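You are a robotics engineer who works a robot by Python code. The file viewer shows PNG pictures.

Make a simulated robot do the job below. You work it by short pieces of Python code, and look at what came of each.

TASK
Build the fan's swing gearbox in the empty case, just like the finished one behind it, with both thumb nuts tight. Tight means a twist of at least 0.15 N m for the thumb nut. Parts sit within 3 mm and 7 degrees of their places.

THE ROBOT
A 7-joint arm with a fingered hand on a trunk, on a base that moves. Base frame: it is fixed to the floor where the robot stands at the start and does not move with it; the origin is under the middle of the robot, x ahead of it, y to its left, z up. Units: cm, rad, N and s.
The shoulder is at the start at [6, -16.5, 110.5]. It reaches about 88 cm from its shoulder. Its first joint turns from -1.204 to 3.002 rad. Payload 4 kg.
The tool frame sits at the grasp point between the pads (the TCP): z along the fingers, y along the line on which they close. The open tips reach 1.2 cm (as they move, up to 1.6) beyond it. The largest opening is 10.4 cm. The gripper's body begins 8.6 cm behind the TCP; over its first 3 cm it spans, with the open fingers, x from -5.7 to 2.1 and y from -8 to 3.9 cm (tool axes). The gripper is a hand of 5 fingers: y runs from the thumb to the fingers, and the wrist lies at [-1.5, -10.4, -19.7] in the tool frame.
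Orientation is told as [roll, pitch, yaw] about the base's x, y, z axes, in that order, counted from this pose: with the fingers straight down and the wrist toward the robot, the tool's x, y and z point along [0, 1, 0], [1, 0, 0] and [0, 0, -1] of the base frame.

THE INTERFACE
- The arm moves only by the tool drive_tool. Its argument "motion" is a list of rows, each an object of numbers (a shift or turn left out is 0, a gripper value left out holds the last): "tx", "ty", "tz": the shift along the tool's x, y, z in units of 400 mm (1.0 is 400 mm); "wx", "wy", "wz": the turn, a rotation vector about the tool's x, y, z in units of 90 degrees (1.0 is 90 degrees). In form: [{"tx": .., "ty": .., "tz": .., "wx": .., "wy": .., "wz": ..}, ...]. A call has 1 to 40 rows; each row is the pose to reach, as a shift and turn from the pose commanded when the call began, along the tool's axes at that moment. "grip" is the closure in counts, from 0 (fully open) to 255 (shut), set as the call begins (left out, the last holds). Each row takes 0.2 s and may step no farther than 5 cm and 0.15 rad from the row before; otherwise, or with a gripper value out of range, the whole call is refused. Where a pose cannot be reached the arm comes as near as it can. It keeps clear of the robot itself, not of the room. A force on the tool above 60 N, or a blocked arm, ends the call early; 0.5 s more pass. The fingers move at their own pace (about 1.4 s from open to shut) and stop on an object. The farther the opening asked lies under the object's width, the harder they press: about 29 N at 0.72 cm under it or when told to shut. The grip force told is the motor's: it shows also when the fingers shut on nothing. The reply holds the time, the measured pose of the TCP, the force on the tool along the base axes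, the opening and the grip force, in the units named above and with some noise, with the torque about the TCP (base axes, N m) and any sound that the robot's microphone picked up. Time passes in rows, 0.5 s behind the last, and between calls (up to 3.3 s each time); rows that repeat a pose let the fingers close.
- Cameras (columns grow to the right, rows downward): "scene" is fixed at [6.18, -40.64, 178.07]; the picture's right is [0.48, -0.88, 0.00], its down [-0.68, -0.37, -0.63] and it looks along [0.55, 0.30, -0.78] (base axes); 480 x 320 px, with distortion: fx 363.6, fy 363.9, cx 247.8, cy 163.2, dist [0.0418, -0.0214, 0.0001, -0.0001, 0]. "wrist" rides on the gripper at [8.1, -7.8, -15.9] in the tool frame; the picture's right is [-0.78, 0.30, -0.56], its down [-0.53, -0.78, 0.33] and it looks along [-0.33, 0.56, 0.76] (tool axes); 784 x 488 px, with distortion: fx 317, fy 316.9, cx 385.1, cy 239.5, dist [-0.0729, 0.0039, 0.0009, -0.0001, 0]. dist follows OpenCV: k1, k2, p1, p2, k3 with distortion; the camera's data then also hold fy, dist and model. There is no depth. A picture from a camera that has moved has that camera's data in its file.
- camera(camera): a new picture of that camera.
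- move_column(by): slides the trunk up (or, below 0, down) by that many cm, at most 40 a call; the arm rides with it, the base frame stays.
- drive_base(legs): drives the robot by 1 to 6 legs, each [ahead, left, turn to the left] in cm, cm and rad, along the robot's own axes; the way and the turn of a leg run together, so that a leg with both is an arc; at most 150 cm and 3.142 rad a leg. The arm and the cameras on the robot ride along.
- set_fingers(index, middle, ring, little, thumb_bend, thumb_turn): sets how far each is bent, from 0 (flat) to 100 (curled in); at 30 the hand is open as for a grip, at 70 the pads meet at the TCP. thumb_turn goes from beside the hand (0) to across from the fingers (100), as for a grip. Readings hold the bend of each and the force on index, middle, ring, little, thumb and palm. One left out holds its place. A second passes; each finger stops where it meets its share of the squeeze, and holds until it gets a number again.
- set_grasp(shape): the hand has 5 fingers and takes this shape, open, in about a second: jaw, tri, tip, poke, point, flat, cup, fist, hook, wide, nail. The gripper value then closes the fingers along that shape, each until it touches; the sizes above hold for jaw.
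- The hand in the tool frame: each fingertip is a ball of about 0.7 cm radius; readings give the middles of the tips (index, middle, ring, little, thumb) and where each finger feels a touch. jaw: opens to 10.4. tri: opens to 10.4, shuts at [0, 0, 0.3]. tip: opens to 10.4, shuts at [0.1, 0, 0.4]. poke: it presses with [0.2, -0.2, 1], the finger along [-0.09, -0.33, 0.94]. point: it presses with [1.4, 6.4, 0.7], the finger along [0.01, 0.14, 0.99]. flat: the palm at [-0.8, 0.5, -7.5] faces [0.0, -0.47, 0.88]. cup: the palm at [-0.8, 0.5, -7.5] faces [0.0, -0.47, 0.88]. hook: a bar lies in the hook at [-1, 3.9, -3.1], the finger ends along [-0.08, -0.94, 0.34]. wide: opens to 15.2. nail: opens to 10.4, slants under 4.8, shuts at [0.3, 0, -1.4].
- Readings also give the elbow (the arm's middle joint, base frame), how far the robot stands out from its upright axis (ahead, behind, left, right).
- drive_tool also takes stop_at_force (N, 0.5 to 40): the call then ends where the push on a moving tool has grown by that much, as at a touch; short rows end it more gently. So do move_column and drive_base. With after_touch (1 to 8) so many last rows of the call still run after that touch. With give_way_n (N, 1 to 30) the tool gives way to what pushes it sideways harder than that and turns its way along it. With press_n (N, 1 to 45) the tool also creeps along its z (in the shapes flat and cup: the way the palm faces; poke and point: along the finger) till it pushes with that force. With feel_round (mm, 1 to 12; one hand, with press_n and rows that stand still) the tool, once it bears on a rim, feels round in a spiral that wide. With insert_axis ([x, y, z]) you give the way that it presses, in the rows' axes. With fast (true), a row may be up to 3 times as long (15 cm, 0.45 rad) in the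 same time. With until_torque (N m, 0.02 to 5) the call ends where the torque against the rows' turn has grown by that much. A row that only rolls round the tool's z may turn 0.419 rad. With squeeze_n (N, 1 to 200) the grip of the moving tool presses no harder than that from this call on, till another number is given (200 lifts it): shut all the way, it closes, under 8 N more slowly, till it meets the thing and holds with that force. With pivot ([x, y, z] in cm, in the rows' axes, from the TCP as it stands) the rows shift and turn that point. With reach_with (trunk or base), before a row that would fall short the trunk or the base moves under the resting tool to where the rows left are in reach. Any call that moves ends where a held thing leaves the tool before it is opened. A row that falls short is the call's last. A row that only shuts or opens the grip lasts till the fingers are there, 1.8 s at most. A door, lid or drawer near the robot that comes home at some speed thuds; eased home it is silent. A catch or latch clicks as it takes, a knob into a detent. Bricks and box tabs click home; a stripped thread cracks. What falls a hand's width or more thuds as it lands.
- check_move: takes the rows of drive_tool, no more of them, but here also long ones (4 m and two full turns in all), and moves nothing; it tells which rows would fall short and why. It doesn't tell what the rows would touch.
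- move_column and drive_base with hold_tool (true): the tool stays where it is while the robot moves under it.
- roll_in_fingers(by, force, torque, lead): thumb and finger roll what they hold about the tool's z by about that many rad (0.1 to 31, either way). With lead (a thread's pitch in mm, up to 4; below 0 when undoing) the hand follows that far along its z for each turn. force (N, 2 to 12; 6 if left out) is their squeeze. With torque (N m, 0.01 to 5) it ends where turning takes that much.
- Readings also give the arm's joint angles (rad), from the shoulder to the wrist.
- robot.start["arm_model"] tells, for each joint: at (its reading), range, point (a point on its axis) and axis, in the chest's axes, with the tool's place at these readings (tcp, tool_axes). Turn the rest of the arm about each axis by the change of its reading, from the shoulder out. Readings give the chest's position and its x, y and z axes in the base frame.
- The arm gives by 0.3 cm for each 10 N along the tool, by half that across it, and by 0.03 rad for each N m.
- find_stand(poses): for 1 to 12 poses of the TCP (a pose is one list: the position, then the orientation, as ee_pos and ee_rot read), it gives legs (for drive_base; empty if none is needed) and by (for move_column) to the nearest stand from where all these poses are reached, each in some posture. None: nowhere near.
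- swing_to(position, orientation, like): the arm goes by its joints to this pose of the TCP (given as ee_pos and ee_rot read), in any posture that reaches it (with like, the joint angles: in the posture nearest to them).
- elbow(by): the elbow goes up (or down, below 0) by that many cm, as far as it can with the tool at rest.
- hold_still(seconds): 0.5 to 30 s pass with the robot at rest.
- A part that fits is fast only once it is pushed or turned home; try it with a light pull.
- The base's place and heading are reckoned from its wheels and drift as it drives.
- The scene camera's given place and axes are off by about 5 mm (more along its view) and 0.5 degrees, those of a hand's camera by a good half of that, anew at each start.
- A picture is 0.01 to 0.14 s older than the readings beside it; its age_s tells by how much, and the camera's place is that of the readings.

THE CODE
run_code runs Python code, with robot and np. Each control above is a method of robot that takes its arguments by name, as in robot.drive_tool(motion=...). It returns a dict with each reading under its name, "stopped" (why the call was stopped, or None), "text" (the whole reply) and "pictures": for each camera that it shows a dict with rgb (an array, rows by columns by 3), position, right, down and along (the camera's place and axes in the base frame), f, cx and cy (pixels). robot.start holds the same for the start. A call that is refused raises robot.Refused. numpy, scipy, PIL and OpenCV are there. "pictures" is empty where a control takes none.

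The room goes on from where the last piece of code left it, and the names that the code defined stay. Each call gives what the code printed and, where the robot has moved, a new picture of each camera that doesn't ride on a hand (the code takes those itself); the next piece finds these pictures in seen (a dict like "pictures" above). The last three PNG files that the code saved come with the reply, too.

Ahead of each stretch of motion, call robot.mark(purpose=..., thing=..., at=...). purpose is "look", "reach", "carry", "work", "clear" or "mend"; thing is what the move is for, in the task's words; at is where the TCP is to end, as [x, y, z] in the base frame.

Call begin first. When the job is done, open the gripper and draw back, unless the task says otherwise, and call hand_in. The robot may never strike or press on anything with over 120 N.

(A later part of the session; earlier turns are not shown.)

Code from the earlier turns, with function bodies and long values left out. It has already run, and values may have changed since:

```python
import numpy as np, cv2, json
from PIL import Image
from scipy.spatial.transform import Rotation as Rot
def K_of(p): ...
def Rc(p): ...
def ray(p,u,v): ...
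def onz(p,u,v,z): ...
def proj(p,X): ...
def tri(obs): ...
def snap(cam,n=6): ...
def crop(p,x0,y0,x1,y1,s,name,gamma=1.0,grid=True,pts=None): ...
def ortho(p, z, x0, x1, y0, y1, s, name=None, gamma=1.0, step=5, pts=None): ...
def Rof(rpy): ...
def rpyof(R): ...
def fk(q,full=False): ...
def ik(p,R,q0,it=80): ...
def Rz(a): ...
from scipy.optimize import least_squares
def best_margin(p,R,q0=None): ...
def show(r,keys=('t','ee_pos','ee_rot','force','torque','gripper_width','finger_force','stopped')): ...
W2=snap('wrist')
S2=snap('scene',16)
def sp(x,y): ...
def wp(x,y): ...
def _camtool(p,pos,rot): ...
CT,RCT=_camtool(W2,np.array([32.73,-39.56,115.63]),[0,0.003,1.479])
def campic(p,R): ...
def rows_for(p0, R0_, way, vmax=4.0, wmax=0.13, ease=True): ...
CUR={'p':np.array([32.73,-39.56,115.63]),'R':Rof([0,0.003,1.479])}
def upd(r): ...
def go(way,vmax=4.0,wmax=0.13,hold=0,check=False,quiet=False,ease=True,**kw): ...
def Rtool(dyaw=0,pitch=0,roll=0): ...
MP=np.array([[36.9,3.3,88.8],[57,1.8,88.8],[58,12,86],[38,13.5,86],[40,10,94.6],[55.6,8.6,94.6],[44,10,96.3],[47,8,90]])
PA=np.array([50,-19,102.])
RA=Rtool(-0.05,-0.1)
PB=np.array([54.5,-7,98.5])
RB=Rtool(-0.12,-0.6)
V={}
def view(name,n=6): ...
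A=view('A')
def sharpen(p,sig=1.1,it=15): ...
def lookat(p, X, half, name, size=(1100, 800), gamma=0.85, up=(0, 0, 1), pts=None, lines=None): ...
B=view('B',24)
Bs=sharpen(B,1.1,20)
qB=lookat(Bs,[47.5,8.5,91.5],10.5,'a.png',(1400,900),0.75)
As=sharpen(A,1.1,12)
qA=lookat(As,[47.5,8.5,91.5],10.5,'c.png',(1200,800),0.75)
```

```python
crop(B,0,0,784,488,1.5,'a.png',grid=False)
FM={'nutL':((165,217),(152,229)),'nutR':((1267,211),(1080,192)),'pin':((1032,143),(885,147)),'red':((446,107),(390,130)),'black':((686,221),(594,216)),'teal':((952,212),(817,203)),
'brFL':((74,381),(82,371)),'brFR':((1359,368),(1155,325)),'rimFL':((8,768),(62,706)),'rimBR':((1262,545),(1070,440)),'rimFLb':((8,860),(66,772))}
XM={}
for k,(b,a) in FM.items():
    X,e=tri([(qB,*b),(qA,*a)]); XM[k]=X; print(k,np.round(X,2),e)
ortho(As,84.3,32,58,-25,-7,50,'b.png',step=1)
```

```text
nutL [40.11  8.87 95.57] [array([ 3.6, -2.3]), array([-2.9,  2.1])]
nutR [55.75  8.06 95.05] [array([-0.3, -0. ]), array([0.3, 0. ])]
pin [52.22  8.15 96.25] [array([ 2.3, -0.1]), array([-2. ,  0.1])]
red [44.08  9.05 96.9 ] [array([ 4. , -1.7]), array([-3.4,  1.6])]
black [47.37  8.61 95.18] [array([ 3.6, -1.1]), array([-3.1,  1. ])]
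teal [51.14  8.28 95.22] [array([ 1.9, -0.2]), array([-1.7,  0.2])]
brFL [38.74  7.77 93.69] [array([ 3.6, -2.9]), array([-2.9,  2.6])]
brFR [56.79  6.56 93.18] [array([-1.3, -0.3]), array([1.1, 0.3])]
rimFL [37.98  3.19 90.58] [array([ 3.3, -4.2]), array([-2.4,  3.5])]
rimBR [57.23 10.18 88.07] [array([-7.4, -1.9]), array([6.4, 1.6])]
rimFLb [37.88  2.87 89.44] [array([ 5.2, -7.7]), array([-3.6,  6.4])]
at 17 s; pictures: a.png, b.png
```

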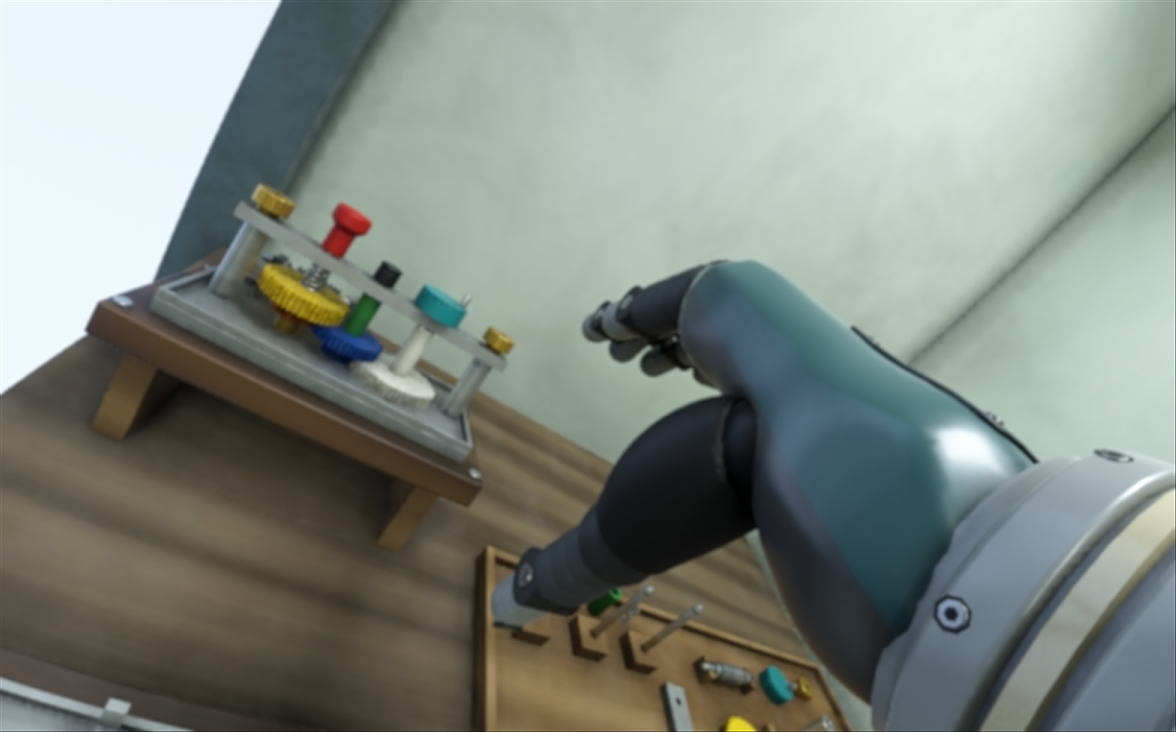

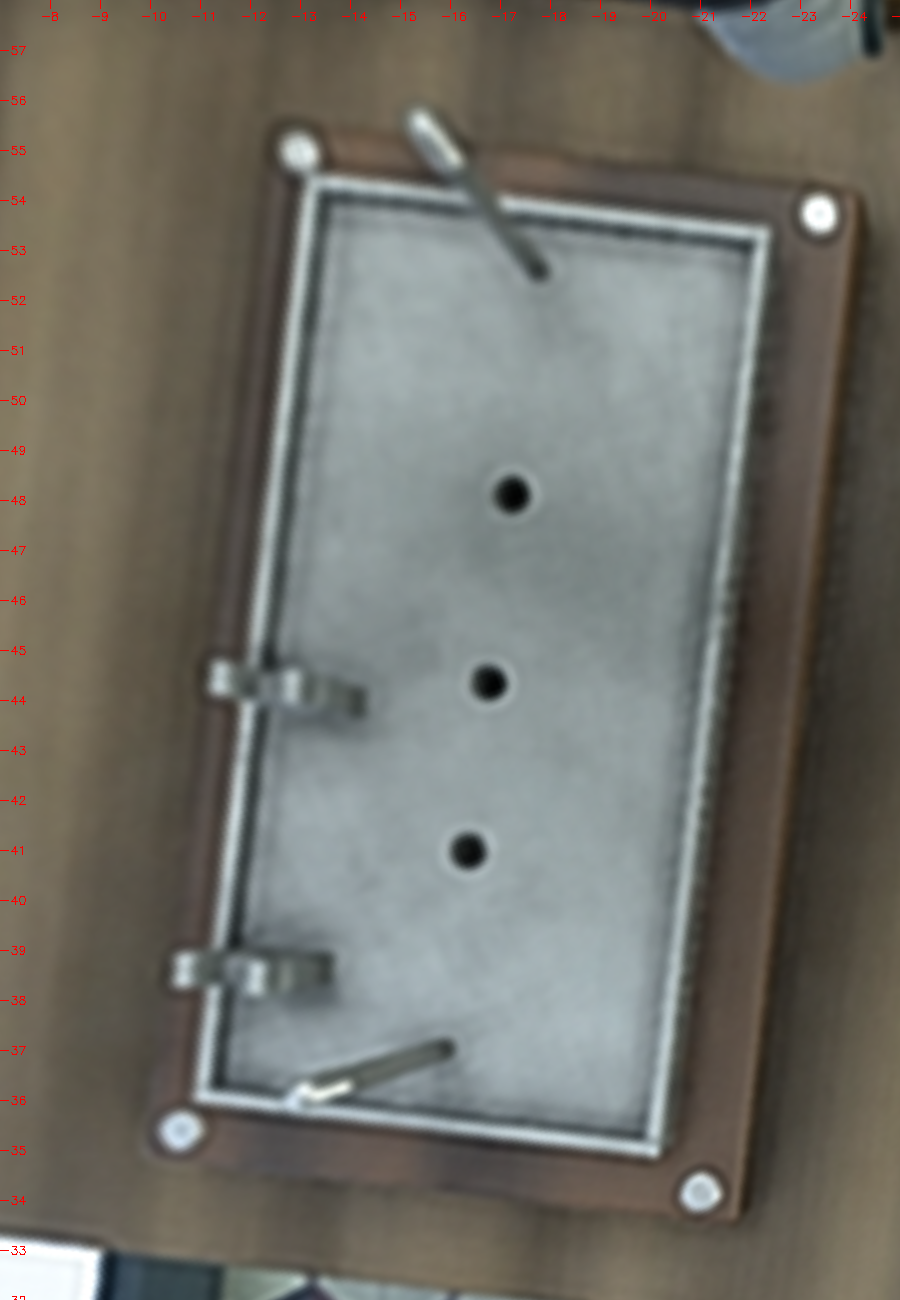

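```python
PC=np.array([73,-11,97.5]);RC=Rtool(0,-0.15)
robot.mark(purpose='reach',thing='the shafts',at=PC.tolist())
r=upd(robot.set_grasp(shape='tip')); print(r['fingertips'],r['bend'],r['gripper_width'])
go([(PC,RC)]); C=view('C',12)
crop(C,0,0,784,488,1.5,'a.png',grid=False)
qC=lookat(sharpen(C,1.1,10),[70,-3.5,85],8.5,'b.png',(1300,900),0.8)
```

```text
[[0.0, 5.74, 0.28], [-0.85, -0.42, -4.19], [-2.52, -0.75, -5.19], [-3.59, -0.9, -5.31], [0.02, -5.92, 0.21]] [31.0, 90.0, 93.0, 91.0, 33.0, 97.0] 9.76
{'t': 19.7, 'ee_pos': [72.84, -10.94, 97.5], 'ee_rot': [0.006, -0.152, 1.478], 'force': [-0.3, 0.1, 0.6], 'torque': [0.01, 0.01, 0.02], 'gripper_width': 9.76, 'finger_force': 0.1, 'stopped': None}
  err [-0.16  0.06  0.  ] [ 0.003  0.006 -0.001] q [1.934, 0.977, -2.173, 2.039, 0.764, -0.911, 1.431]
at 21 s; pictures: scene, a.png, b.png
```

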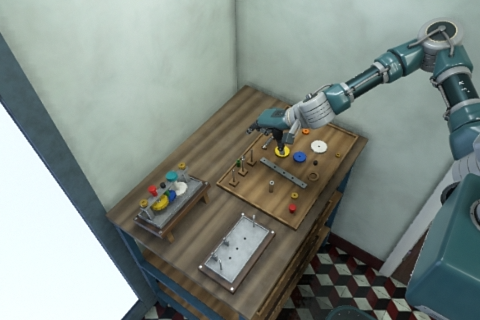

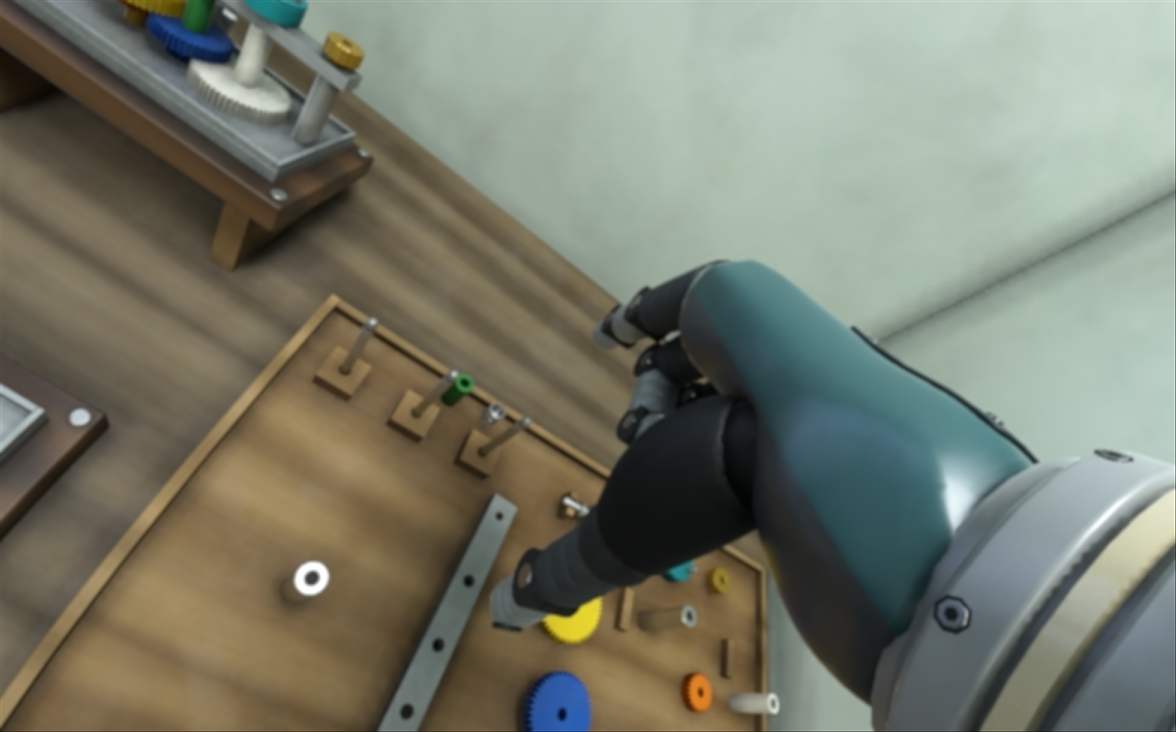

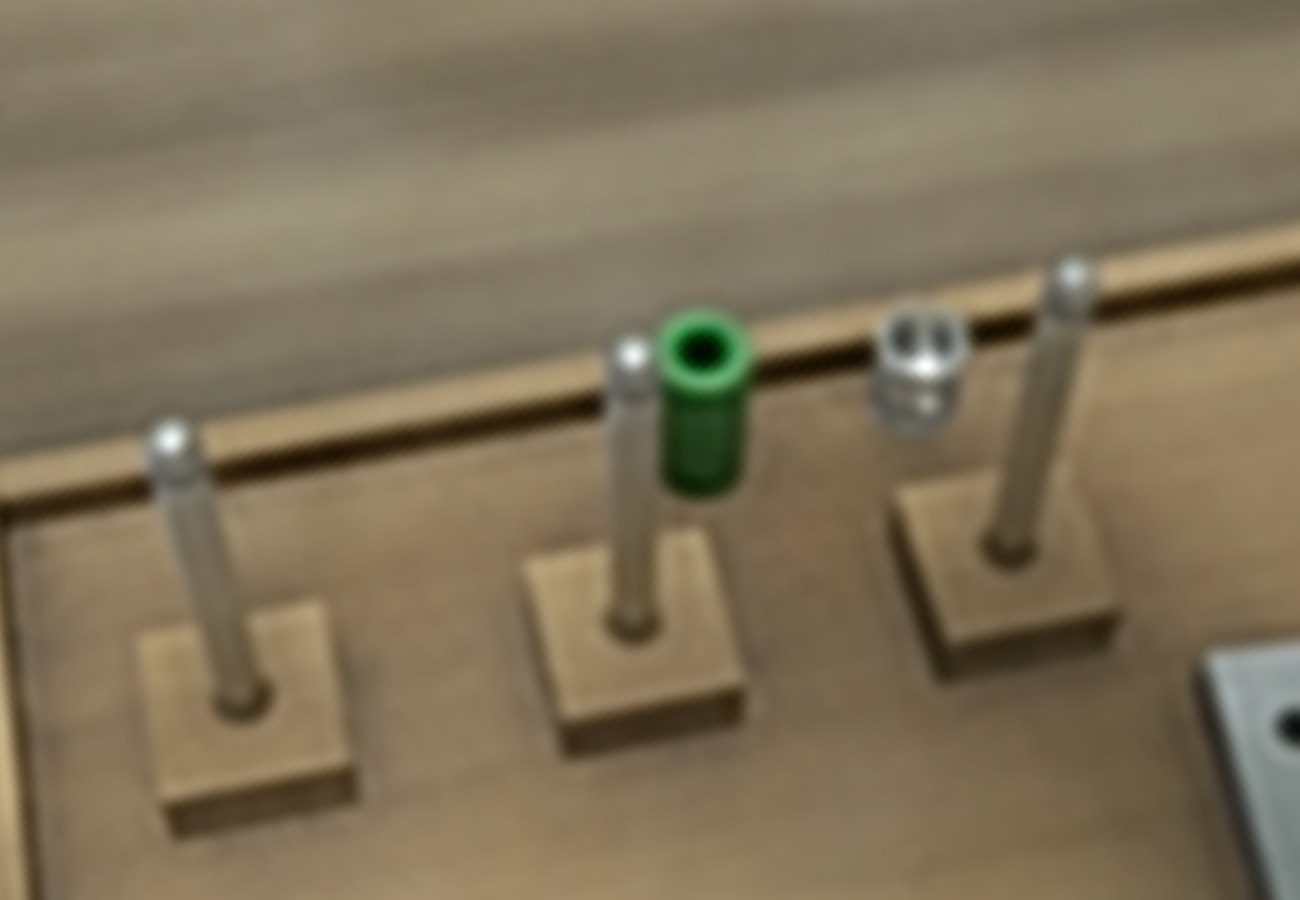

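```python
def blob(p,u,v,rad,sign=-1,chan=None,thr=0.45,up=6):
    im=np.asarray(p['rgb'],np.float32); g=im.mean(2) if chan is None else im@np.array(chan,np.float32)
    for it in range(4):
        n=int(rad*up); M=np.array([[1/up,0,u-n/up],[0,1/up,v-n/up]])
        w=cv2.warpAffine(g,M,(2*n+1,2*n+1),flags=cv2.INTER_CUBIC|cv2.WARP_INVERSE_MAP,borderMode=cv2.BORDER_REPLICATE)*sign
        yy,xx=np.mgrid[-n:n+1,-n:n+1]/up; rr=np.hypot(xx,yy)
        ring=(rr>rad*0.8)&(rr<=rad); bg=np.median(w[ring]); pk=w[rr<rad*0.6].max()
        m=np.clip(w-(bg+thr*(pk-bg)),0,None)*(rr<=rad)
        nl,lab=cv2.connectedComponents((m>0).astype(np.uint8)); iy,ix=np.unravel_index(np.argmax(np.where(rr<rad*0.6,w,-1e9)),w.shape); m=m*(lab==lab[iy,ix])
        m=np.minimum(m,0.3*(pk-bg))
        u+= (m*xx).sum()/m.sum(); v+=(m*yy).sum()/m.sum()
    return float(u),float(v)
V['W2']=W2; W2['tcp']=np.array([32.73,-39.56,115.63]); W2['Rt']=Rof([0,0.003,1.479]); V['S']=S2
OBS={}
def add(name,vw,u,v,rad=None,sign=-1,s=1.0,w=1.0,chan=None):
    u/=s;v/=s
    if rad: u,v=blob(V[vw],u,v,rad,sign,chan)
    OBS[(name,vw)]=(u,v,w)
for n,a,w2,s in[('h1',(304,432),(324,700),(732,753)),('h2',(353,456),(395,750),(782,688)),('h3',(404,482),(471,804),(836,617))]:
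    add(n,'A',*a,7,-1,1.5); add(n,'W2',*wp(*w2),4); add(n,'S',*sp(*s),3)
for n,a,w2,s in[('cBL',(259,323),(235,509),(526,814)),('cFL',(144,460),(110,717),(745,970)),('cFR',(454,597),(546,1012),(1030,572)),('cBR',(504,459),None,(822,446))]:
    add(n,'A',*a,7 if n!='cBR' else 5,1,1.5,w=1 if n!='cBR' else .5); add(n,'S',*sp(*s),3,1)
    if w2: add(n,'W2',*wp(*w2),4.5,1)
add('cBR','C',80,417,11,1,1.5)
def s0(x,y): return (205+x/7,95+y/7)
for n,s,c,a,b in[('b1',(412,455),(499,516),None,(677,699)),('b2',(487,500),(469,581),None,None),('b3',(550,541),(438,646),(680,578),None),('b4',(610,578),(407,711),(672,612),None),('b5',(681,623),None,(664,660),None)]:
    add(n,'S',*s0(*s),2.2,-1,w=0.7)
    if c: add(n,'C',*c,7,-1,1.5)
    if a: add(n,'A',*a,4,-1,1.5)
    if b: add(n,'B',*b,4,-1,1.5)
add('yel','S',*s0(537,387),3); add('yel','A',735,550,5,-1,1.5)
add('blu','S',*s0(660,427),3); add('blu','A',740,614,5,-1,1.5); add('blu','C',562,714,8,-1,1.5)
add('whi','S',*s0(795,357),3); add('whi','A',784,668,5,-1,1.5)
add('ora','S',*s0(703,248),2); add('ora','C',701,692,5,-1,1.5)
add('nutB','S',*s0(625,698),2.2); add('nutB','A',620,643,4,-1,1.5)
add('spA','S',*s0(464,611),1.6,w=.5); add('spA','C',312,577,8,-1,1.5)
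add('mFR','S',*sp(567,230),2.5,1); add('mFR','A',580,312,4,1,1.5); add('mFR','B',316.2,315.2,5,1); add('mFR','C',278,195,8,1,1.5)
add('mFL','S',*sp(246,573),2.5,1); add('mFL','A',378,168,5,1,1.5); add('mFL','B',81.5,200,8,1); add('mFL','W2',*wp(428,226),3,1,w=.5)
tiles=[]
for (n,vw),(u,v,w) in OBS.items():
    M=np.array([[1/5,0,u-10],[0,1/5,v-10]]); t=cv2.warpAffine(V[vw]['rgb'].astype(np.float32),M,(100,100),flags=cv2.INTER_CUBIC|cv2.WARP_INVERSE_MAP); t=np.clip(t,0,255).astype(np.uint8).copy()
    cv2.circle(t,(50,50),1,(255,0,255),-1); cv2.putText(t,n+' '+vw,(2,12),cv2.FONT_HERSHEY_SIMPLEX,0.4,(255,0,0),1); tiles.append(t)
while len(tiles)%10: tiles.append(np.zeros((100,100,3),np.uint8))
Image.fromarray(np.vstack([np.hstack(tiles[i:i+10]) for i in range(0,len(tiles),10)])).save('a.png')
```

```text
at 21 s; pictures: a.png
```

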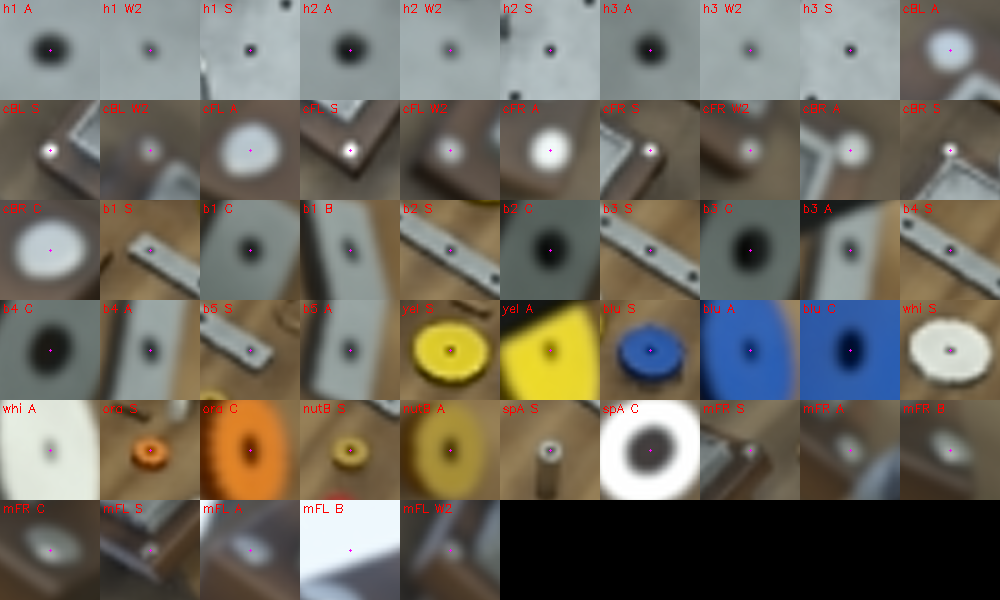

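```python
add('mFL','B',81.6,200.0,w=.6)
def pert(p,d):
    q=dict(p); M=Rc(p); q['position']=np.array(p['position'])+M.T@d[:3]
    M2=Rot.from_rotvec(d[3:]).as_matrix().T@M; q['right'],q['down'],q['along']=M2; return q
CAL={'m':np.zeros(6),'s':np.zeros(6),'n':{},'X':{}}
def cam(name): 
    p=V[name]
    if name.startswith('S'): return pert(p,CAL['s'])
    return pert(p,CAL['m']+CAL['n'].get(name,np.zeros(6)))
SAMEZ=[['h1','h2','h3'],['cBL','cFL','cFR','cBR'],['b1','b2','b3','b4','b5']]
def BA(st=0.04,sr=0.0012,verbose=True):
    names=sorted({n for n,v in OBS}); names=[n for n in names if sum(1 for k in OBS if k[0]==n)>=2]
    vws=sorted({v for n,v in OBS if not v.startswith('S')})
    X0=[CAL['X'][n] if n in CAL['X'] else tri([(cam(v),*OBS[(n,v)][:2]) for (m,v) in OBS if m==n])[0] for n in names]
    byv={v:[(names.index(n),)+OBS[(n,vv)] for (n,vv) in OBS if vv==v and n in names] for v in {k[1] for k in OBS}}
    byv={v:np.array(o) for v,o in byv.items() if len(o)}
    def res(x,detail=False):
        m=x[:6];s=x[6:12];nn=x[12:12+6*len(vws)].reshape(-1,6);X=x[12+6*len(vws):].reshape(-1,3); out=[];det={}
        for v,o in byv.items():
            c=pert(V[v],s) if v.startswith('S') else pert(V[v],m+nn[vws.index(v)])
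            e=proj(c,X[o[:,0].astype(int)])-o[:,1:3]; det[v]=e; out.append((e*o[:,3:4]/(0.15 if v.startswith('S') else 0.25)).ravel())
        if detail: return det
        out+= [m/np.r_[[0.3]*3,[0.006]*3],s/np.r_[[1.5]*3,[0.02]*3],(nn/np.r_[[st]*3,[sr]*3]).ravel()]
        for g in SAMEZ:
            ii=[names.index(n) for n in g if n in names]
            if len(ii)>1: out.append((X[ii,2]-X[ii,2].mean())/0.02)
        return np.concatenate(out)
    x0=np.r_[CAL['m'],CAL['s'],np.concatenate([CAL['n'].get(v,np.zeros(6)) for v in vws]),np.ravel(X0)]
    sol=least_squares(res,x0,loss='soft_l1',f_scale=2.0,x_scale='jac'); x=sol.x
    CAL['m']=x[:6];CAL['s']=x[6:12]
    for i,v in enumerate(vws): CAL['n'][v]=x[12+6*i:18+6*i]
    cov=np.linalg.inv(sol.jac.T@sol.jac); sd=np.sqrt(np.diag(cov))
    Xs=x[12+6*len(vws):].reshape(-1,3); sX=sd[12+6*len(vws):].reshape(-1,3)
    for n,X in zip(names,Xs): CAL['X'][n]=X
    print('mount',np.round(x[:6],4),'sd',np.round(sd[:6],4)); print('scene',np.round(x[6:12],3))
    if verbose:
        det=res(x,True)
        for v in sorted(det): print(v,'rms %.2f max %.2f'%(np.sqrt((det[v]**2).mean()),np.abs(det[v]).max()),names[int(byv[v][np.abs(det[v]).max(1).argmax(),0])],np.round(CAL['n'].get(v,0),4))
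        for n,X,s in zip(names,Xs,sX): print(n,np.round(X,2),np.round(s,2))
np.set_printoptions(suppress=True,linewidth=160)
BA()
```

```text
mount [-0.1782  0.007   0.1306 -0.0041 -0.002  -0.0014] sd [0.224  0.2214 0.178  0.0025 0.0021 0.0032]
scene [-0.402 -0.515  0.652 -0.01   0.013  0.012]
A rms 0.10 max 0.31 cBR [-0.0073 -0.0157  0.0157 -0.      0.0002  0.0008]
B rms 0.08 max 0.18 mFL [ 0.0135  0.0107  0.0102  0.0001  0.0004 -0.0007]
C rms 0.05 max 0.11 mFR [-0.0059 -0.0141 -0.013   0.0006 -0.0005  0.0001]
S rms 0.06 max 0.16 mFR 0
W2 rms 0.14 max 0.30 mFL [-0.0032  0.0195 -0.0104 -0.0009 -0.0001 -0.0003]
b1 [76.4  -9.66 83.76] [0.31 0.19 0.19]
b2 [ 75.48 -13.97  83.77] [0.31 0.19 0.19]
b3 [ 74.69 -17.57  83.77] [0.31 0.19 0.19]
b4 [ 74.02 -20.81  83.76] [0.31 0.19 0.19]
b5 [ 73.22 -24.62  83.77] [0.32 0.2  0.19]
blu [ 82.64 -19.6   84.78] [0.33 0.19 0.23]
cBL [ 35.34 -10.78  84.17] [0.3  0.22 0.17]
cBR [ 54.78 -13.15  84.17] [0.3  0.2  0.17]
cFL [ 34.08 -21.09  84.17] [0.3  0.22 0.17]
cFR [ 53.57 -23.49  84.17] [0.31 0.2  0.17]
h1 [ 40.87 -16.71  84.87] [0.3  0.21 0.19]
h2 [ 44.15 -17.11  84.87] [0.3  0.21 0.19]
h3 [ 47.81 -17.57  84.87] [0.3  0.2  0.19]
mFL [36.91  2.26 89.43] [0.29 0.2  0.19]
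mFR [56.4  -0.05 89.31] [0.3  0.19 0.16]
nutB [ 68.13 -24.07  84.11] [0.42 0.2  0.41]
ora [ 95.59 -16.72  83.51] [0.56 0.2  0.46]
spA [ 66.81 -16.76  87.6 ] [0.3  0.19 0.26]
whi [ 90.53 -23.53  83.85] [0.4  0.19 0.29]
yel [ 82.79 -13.23  83.95] [0.4 0.2 0.3]
at 21 s; pictures: none, as the robot has not moved
```

```python
def multi(X,half,views,name,size=(600,600),sharp=8,gamma=0.8,pts=None,lines=None,cols=2):
    qs={};ims=[]
    for v in views:
        c=cam(v); 
        if sharp: c=sharpen(c,1.0 if not v.startswith('S') else 0.7,sharp)
        q=lookat(c,X,half,None,size,gamma,pts=pts,lines=lines); qs[v]=q; im=q['drawn'].copy()
        cv2.putText(im,v,(5,15),cv2.FONT_HERSHEY_SIMPLEX,0.5,(255,0,0),1); ims.append(im)
    while len(ims)%cols: ims.append(np.zeros_like(ims[0]))
    Image.fromarray(np.vstack([np.hstack(ims[i:i+cols]) for i in range(0,len(ims),cols)])).save(name)
    return qs
qs=multi([69,-5,86],8,['A','B','C','S'],'a.png',(700,500))
```

```text
at 21 s; pictures: a.png
```

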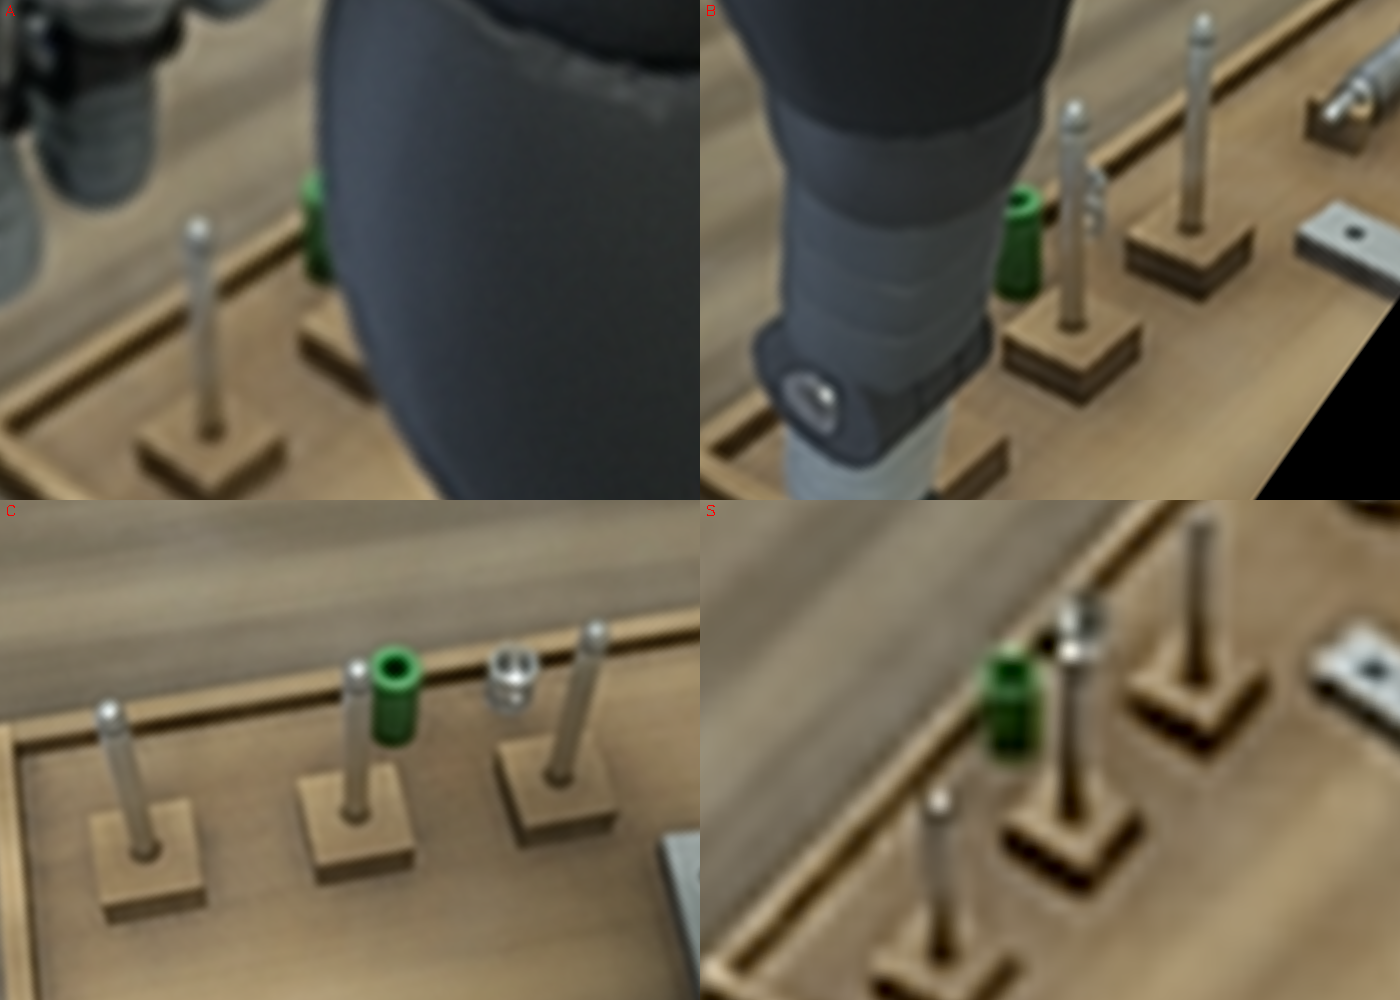

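```python
def mtri(qs,pts,size=(600,600),cols=2):
    vs=list(qs); o=[]
    for (x,y) in pts:
        i=int(y//size[1])*cols+int(x//size[0]); o.append((qs[vs[i]],x%size[0],y%size[1]))
    X,e=tri(o); return X,np.round(np.abs(e).max(),1)
sz=(700,500)
M_={'s1top':[(198,228),(110,710),(939,800)],'s1b':[(210,432),(146,851),(942,955)],
's2top':[(1074,109),(358,670),(1071,651)],'s2b':[(1072,324),(356,815),(1073,812)],
's3top':[(1203,22),(596,631),(1200,518)],'s3b':[(1191,228),(559,777),(1197,677)],
'green':[(1018,199),(396,668),(1010,673)],'spring':[(513,663),(1080,610)],
'blk2F':[(1079,405),(318,884),(1083,893)],'blk2Ft':[(1079,372),(316,868),(1083,867)],'blk3F':[(1200,301),(519,845),(1205,758)]}
for k,p in M_.items():
    X,e=mtri(qs,p,sz); CAL['X']['_'+k]=X; print(k,np.round(X,2),e)
qs=multi([45,-16,87],11,['A','W2','S'],'a.png',(700,500))
```

```text
s1top [64.   -5.02 89.95] 2.6
s1b [63.96 -5.03 84.14] 0.5
s2top [69.   -5.56 89.91] 1.4
s2b [68.93 -5.66 84.16] 0.8
s3top [73.87 -6.2  89.95] 2.4
s3b [73.9  -6.22 84.14] 1.7
green [70.83 -2.95 85.64] 1.9
spring [73.96 -3.03 84.63] 0.4
blk2F [67.67 -6.6  83.06] 1.5
blk2Ft [67.63 -6.63 84.08] 2.9
blk3F [72.62 -7.16 83.03] 1.3
at 21 s; pictures: a.png
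```

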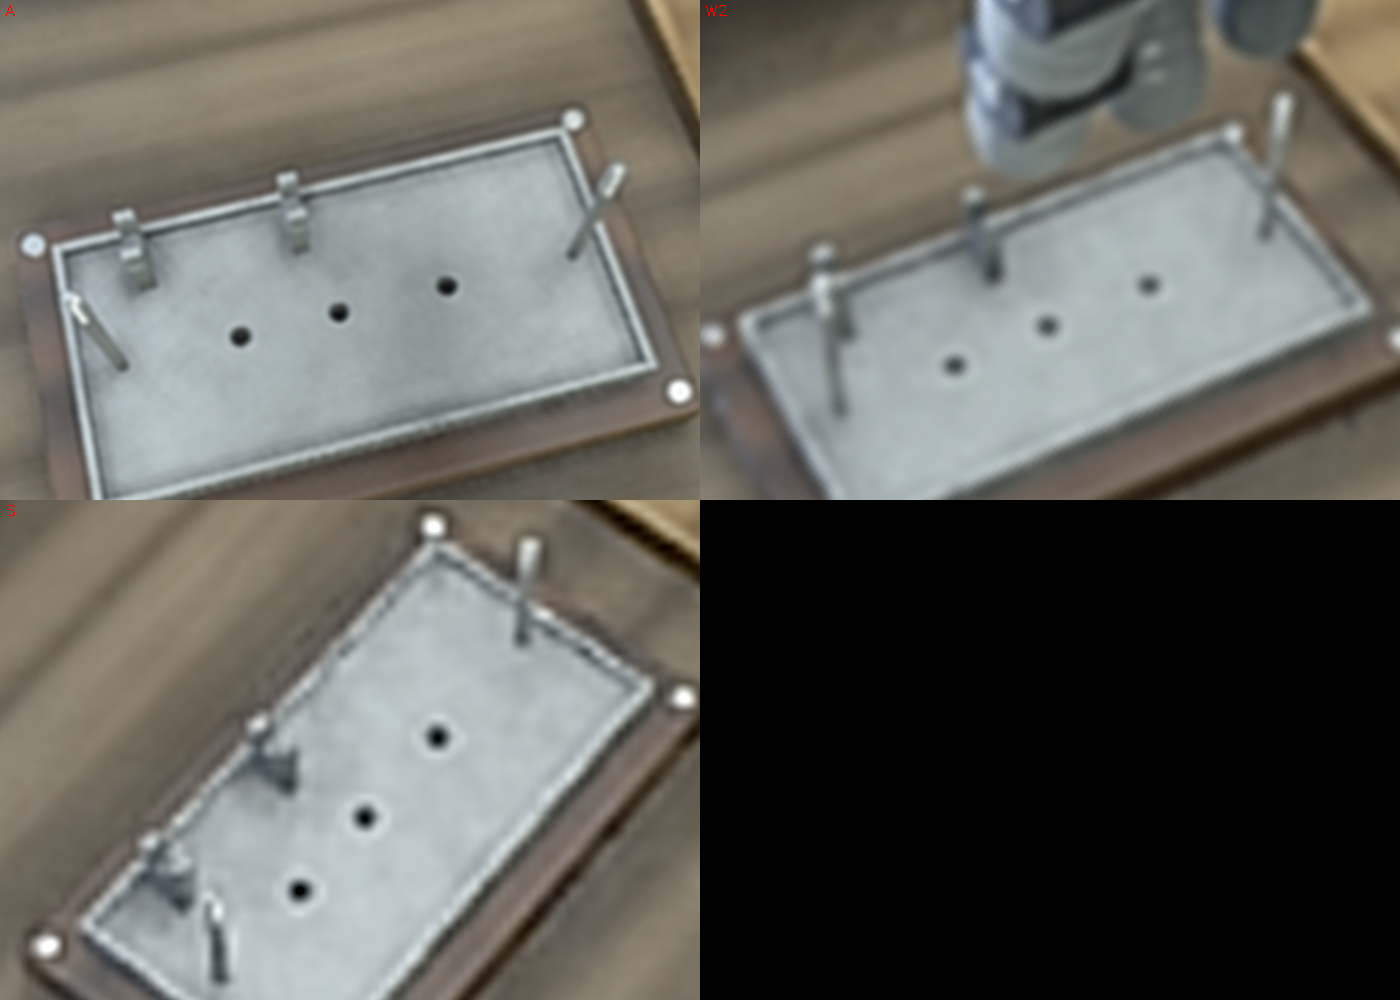

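```python
for k,p in {'pLtop':[(72,299),(820,278),(210,897)],'pRtop':[(617,168),(1283,97),(530,542)],'pLb':[(123,366),(839,410),(221,980)],'pRb':[(573,255),(1266,236),(522,642)],
 'bearLb':[(124,215),(822,250),(151,842)],'bearRb':[(288,177),(973,192),(260,722)],'bearLf':[(133,252)],'bearRf':[(296,213)]}.items():
    if len(p)>1: X,e=mtri(qs,p,sz); CAL['X']['_'+k]=X; print(k,np.round(X,2),e)
    else: print(k,onz(qs['A'],*p[0],CAL['X']['_bearLb'][2]))
RD=Rtool(0,0)
robot.mark(purpose='reach',thing='the first shaft',at=[64,-5.03,89.0])
r=go([(np.array([63.98,-5.03,92.6]),RD)],grip=175,hold=1); print(r['fingertips'],r['bend'])
D=view('D',8)
tips=lambda r:(CUR['p']+np.array(r['fingertips'])@CUR['R'].T)
def ring(c,rad,n=40,ax=(0,0,1)):
    ax=np.array(ax,float);ax/=np.linalg.norm(ax); a=np.cross(ax,[0.3,0.9,0.1]);a/=np.linalg.norm(a);b=np.cross(ax,a);t=np.linspace(0,2*np.pi,n)
    return np.array(c)+rad*(np.outer(np.cos(t),a)+np.outer(np.sin(t),b))
cD=cam('D'); T=tips(r)
lookat(sharpen(cD,1,8),[64,-5,90.5],6,'a.png',(1200,1100),0.7,pts=[CAL['X']['_s1top'],CAL['X']['_s1b']],lines=[ring(t,0.7,40,t-cD['position']) for t in T[[0,1,4]]])
crop(D,0,0,784,488,1.5,'b.png',grid=False)
```

```text
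pLtop [ 37.01 -16.19  91.3 ] 2.0
pRtop [ 52.12 -18.11  91.48] 0.8
pLb [ 37.01 -16.27  84.98] 1.5
pRb [ 52.19 -18.14  84.95] 0.3
bearLb [ 38.77 -12.69  87.91] 1.9
bearRb [ 43.93 -13.34  87.95] 1.3
bearLf [ 38.69461504 -13.97783841  87.91055155]
bearRf [ 43.7646716  -14.58116193  87.91055155]
{'t': 22.1, 'ee_pos': [64.12, -5.06, 92.6], 'ee_rot': [-0.003, 0.001, 1.478], 'force': [0.5, 0.0, 0.2], 'torque': [0.0, 0.0, -0.02], 'gripper_width': 3.24, 'finger_force': 11.6, 'stopped': None}
  err [ 0.14 -0.03  0.  ] [-0.001 -0.003 -0.002] q [1.773, 0.604, -2.087, 1.7, 0.99, -0.922, 1.396]
[[0.14, 1.41, 0.21], [-0.84, -0.38, -4.81], [-2.55, -0.71, -5.66], [-3.63, -0.75, -6.37], [0.12, -2.1, 0.21]] [67.0, 94.0, 96.0, 97.0, 57.0, 100.0]
at 22 s; pictures: scene, a.png, b.png
```

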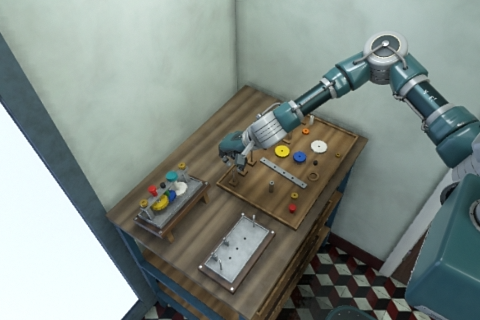

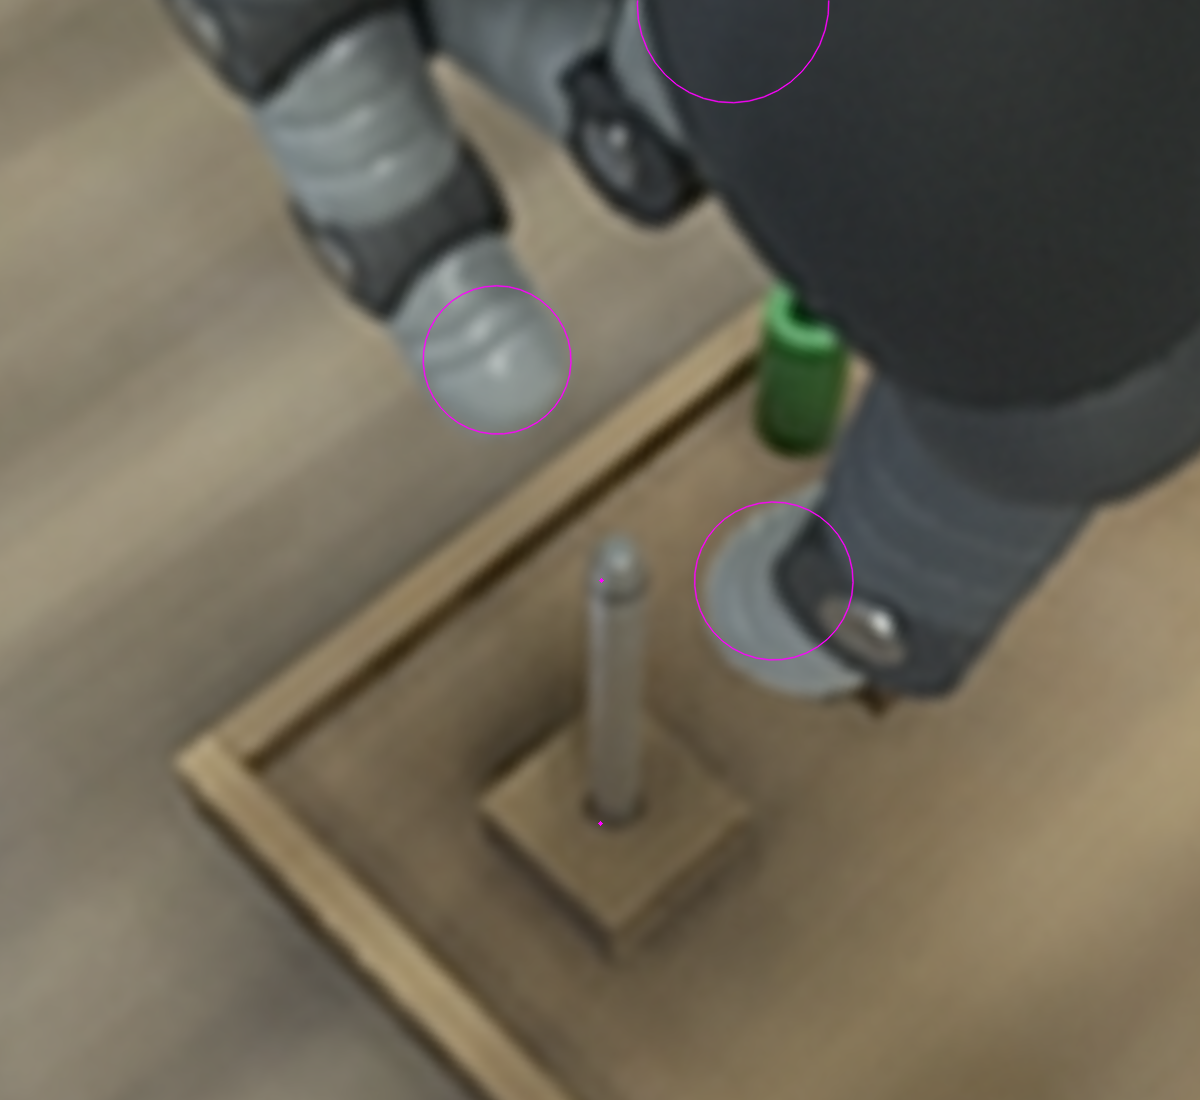

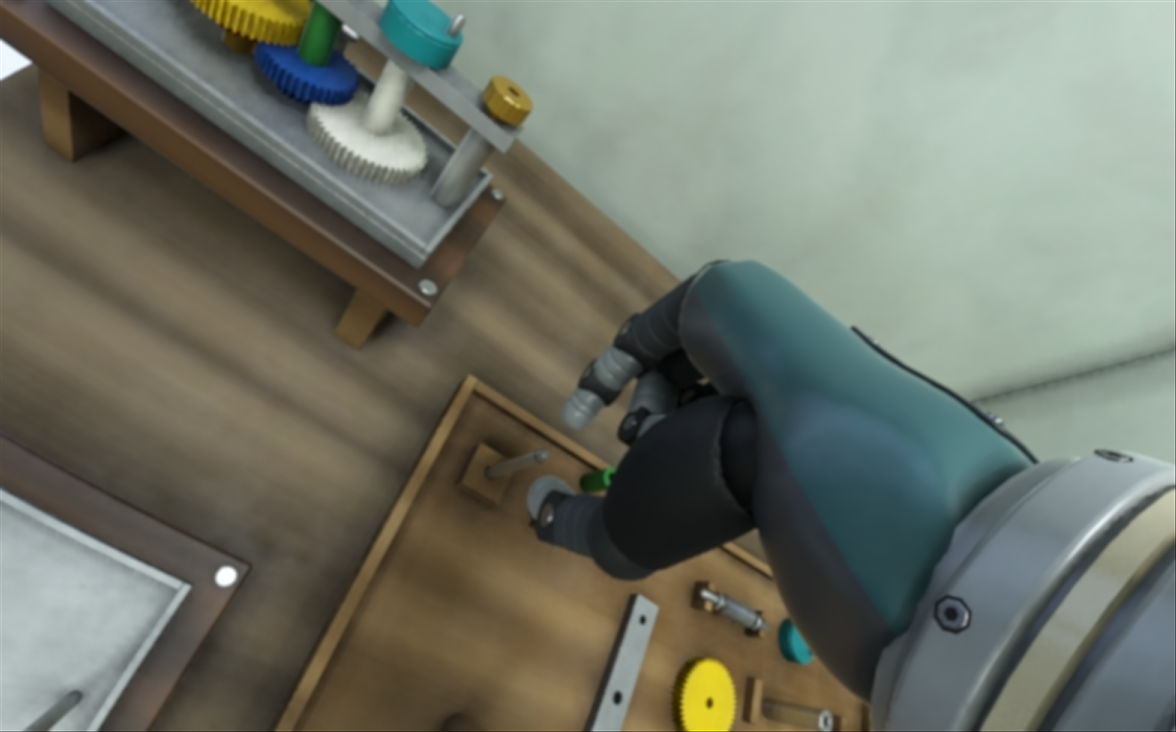

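```python
def addq(name,vw,q,x,y,w=0.6):
    P=np.array(q['position'])+ray(q,x,y)*20; u,v=proj(cam(vw),P)[0]; OBS[(name,vw)]=(u,v,w)
qs=multi([69,-5,86],8,['A','B','C','S'],'a.png',(700,500))
for k in('s1b','s2b','s3b','green'):
    for (x,y) in M_[k]:
        v=list(qs)[int(y//500)*2+int(x//700)]; addq(k,v,qs[v],x%700,y%500,0.6 if v!='S' else 0.3)
qD=lookat(cam('D'),[64,-5,90.5],6,None,(1200,1100)); addq('s1b','D',qD,615,806)
add('cBR','D',226,576,12,1,1.5); add('mFR','D',427,287,9,1,1.5); add('b1','D',642,620,6,-1,1.5); add('b2','D',617,697,7,-1,1.5); add('yel','D',710,703,6,-1,1.5)
BA(st=0.05,sr=0.0015)
def camerr(v):
    c=cam(v); p=V[v]; return p['Rt'].T@(c['position']-p['tcp']), Rot.from_matrix((Rc(c)@p['Rt']).T@RCT).as_rotvec()
for v in 'ABCD': print(v,np.round(camerr(v)[0],2),np.round(camerr(v)[1],4),np.round(V[v]['Rt'].T@(V[v]['position']-V[v]['tcp']),2),np.round(Rot.from_matrix((Rc(V[v])@V[v]['Rt']).T@RCT).as_rotvec(),4))
```

```text
mount [-0.2024 -0.1119  0.241  -0.0026  0.001   0.0003] sd [0.229  0.2208 0.1855 0.0022 0.0021 0.0031]
scene [-0.441 -0.477  0.772 -0.009  0.012  0.015]
A rms 0.11 max 0.45 cBR [ 0.016  -0.0171  0.0104 -0.0001  0.0006  0.0009]
B rms 0.10 max 0.21 mFL [ 0.027   0.0254  0.0348  0.0001  0.0007 -0.0009]
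C rms 0.10 max 0.27 mFR [ 0.0431 -0.0017 -0.0455  0.0002  0.0001  0.0003]
D rms 0.09 max 0.18 mFR [-0.1401 -0.0337  0.0117  0.0007 -0.0012  0.    ]
S rms 0.08 max 0.22 green 0
W2 rms 0.12 max 0.28 mFL [-0.0053  0.0235 -0.0072 -0.0011 -0.0002 -0.0003]
b1 [76.45 -9.48 83.86] [0.32 0.17 0.17]
b2 [ 75.52 -13.78  83.86] [0.32 0.17 0.17]
b3 [ 74.72 -17.38  83.86] [0.32 0.17 0.17]
b4 [ 74.03 -20.61  83.86] [0.32 0.17 0.17]
b5 [ 73.21 -24.42  83.86] [0.32 0.17 0.17]
blu [ 82.63 -19.42  84.89] [0.34 0.17 0.21]
cBL [ 35.42 -10.52  84.25] [0.31 0.2  0.16]
cBR [ 54.86 -12.93  84.24] [0.31 0.18 0.16]
cFL [ 34.15 -20.83  84.25] [0.31 0.2  0.16]
cFR [ 53.6  -23.26  84.24] [0.31 0.18 0.16]
green [70.92 -2.78 85.78] [0.32 0.18 0.19]
h1 [ 40.93 -16.47  84.96] [0.31 0.19 0.18]
h2 [ 44.21 -16.88  84.96] [0.31 0.19 0.18]
h3 [ 47.86 -17.34  84.96] [0.31 0.18 0.18]
mFL [37.    2.47 89.55] [0.31 0.19 0.19]
mFR [56.49  0.17 89.39] [0.31 0.17 0.16]
nutB [ 68.17 -23.86  84.14] [0.43 0.18 0.4 ]
ora [ 95.52 -16.58  83.68] [0.56 0.18 0.45]
s1b [64.03 -4.86 84.27] [0.31 0.18 0.18]
s2b [68.99 -5.47 84.27] [0.32 0.17 0.18]
s3b [73.98 -6.03 84.25] [0.32 0.17 0.19]
spA [ 66.84 -16.56  87.68] [0.31 0.17 0.26]
whi [ 90.49 -23.36  83.98] [0.4  0.17 0.26]
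yel [ 82.74 -13.08  84.11] [0.34 0.17 0.21]
A [  8.23  -7.83 -15.68] [ 0.0032 -0.0047  0.0012] [  8.1   -8.02 -15.93] [ 0.0024 -0.0033 -0.0018]
B [  8.3   -7.62 -15.81] [ 0.0012 -0.0038 -0.0002] [  8.21  -7.79 -16.09] [-0.0001 -0.0014 -0.0017]
C [  8.11  -7.76 -15.62] [ 0.0023 -0.0006  0.0002] [  7.99  -7.91 -15.82] [ 0.0012  0.0007 -0.002 ]
D [  8.24  -7.71 -15.68] [ 0.0028 -0.0014 -0.    ] [  7.98  -7.86 -16.02] [ 0.0013 -0.0011 -0.0013]
at 22 s; pictures: a.png
```

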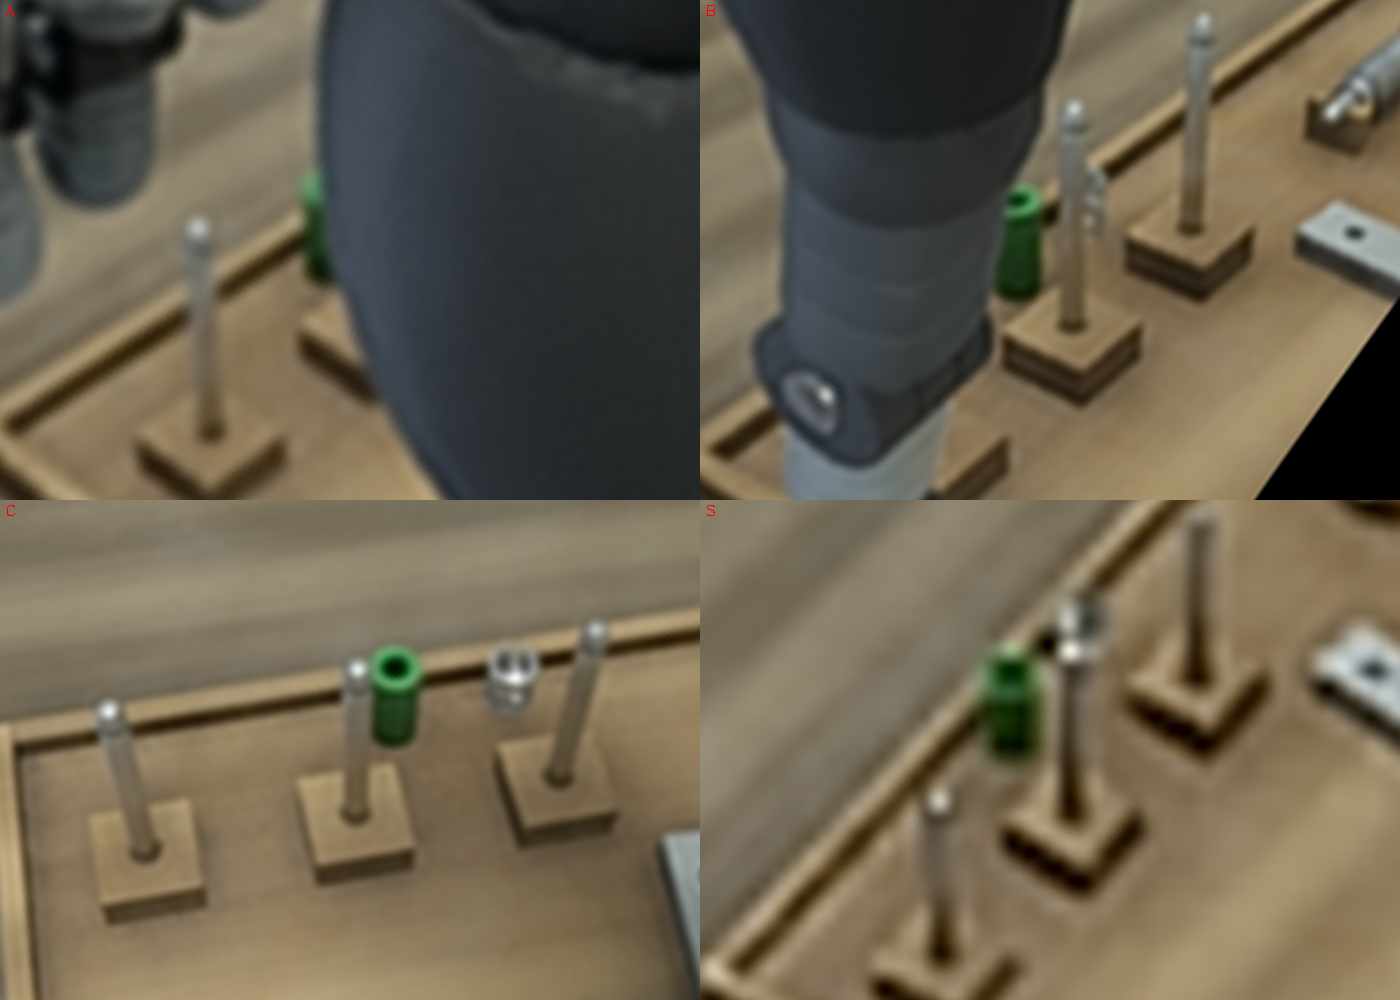

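```python
from scipy.ndimage import map_coordinates
from scipy.optimize import minimize
CT=np.array([8.08,-7.84,-15.93]); 
RCT=Rot.from_matrix([Rc(V[v])@V[v]['Rt'] for v in('A','B','C','D','W2')]).mean().as_matrix()
def toolcam(m=None):
    q=dict(W2); q['position']=CT.copy(); q['right'],q['down'],q['along']=RCT; return pert(q,CAL['m'] if m is None else m)
def edge_score(img,c,P,N,d=0.05):
    a=proj(c,P-N*d);b=proj(c,P+N*d)
    s=0
    for k in range(3):
        s=s+(map_coordinates(img[...,k],[a[:,1],a[:,0]],order=1,mode='nearest')-map_coordinates(img[...,k],[b[:,1],b[:,0]],order=1,mode='nearest'))**2
    return np.sqrt(s)
ims=[]
for v,tip in(('C',[0.0,5.74,0.28]),('D',[0.14,1.41,0.21])):
    c=toolcam(); c['rgb']=V[v]['rgb']; tip=np.array(tip)
    q=lookat(c,tip,1.5,None,(500,500),0.7,up=(0,0,-1),lines=[ring(tip,0.7,40,tip-c['position'])]); ims.append(q['drawn'])
Image.fromarray(np.hstack(ims)).save('a.png')
```

```text
at 22 s; pictures: a.png
```

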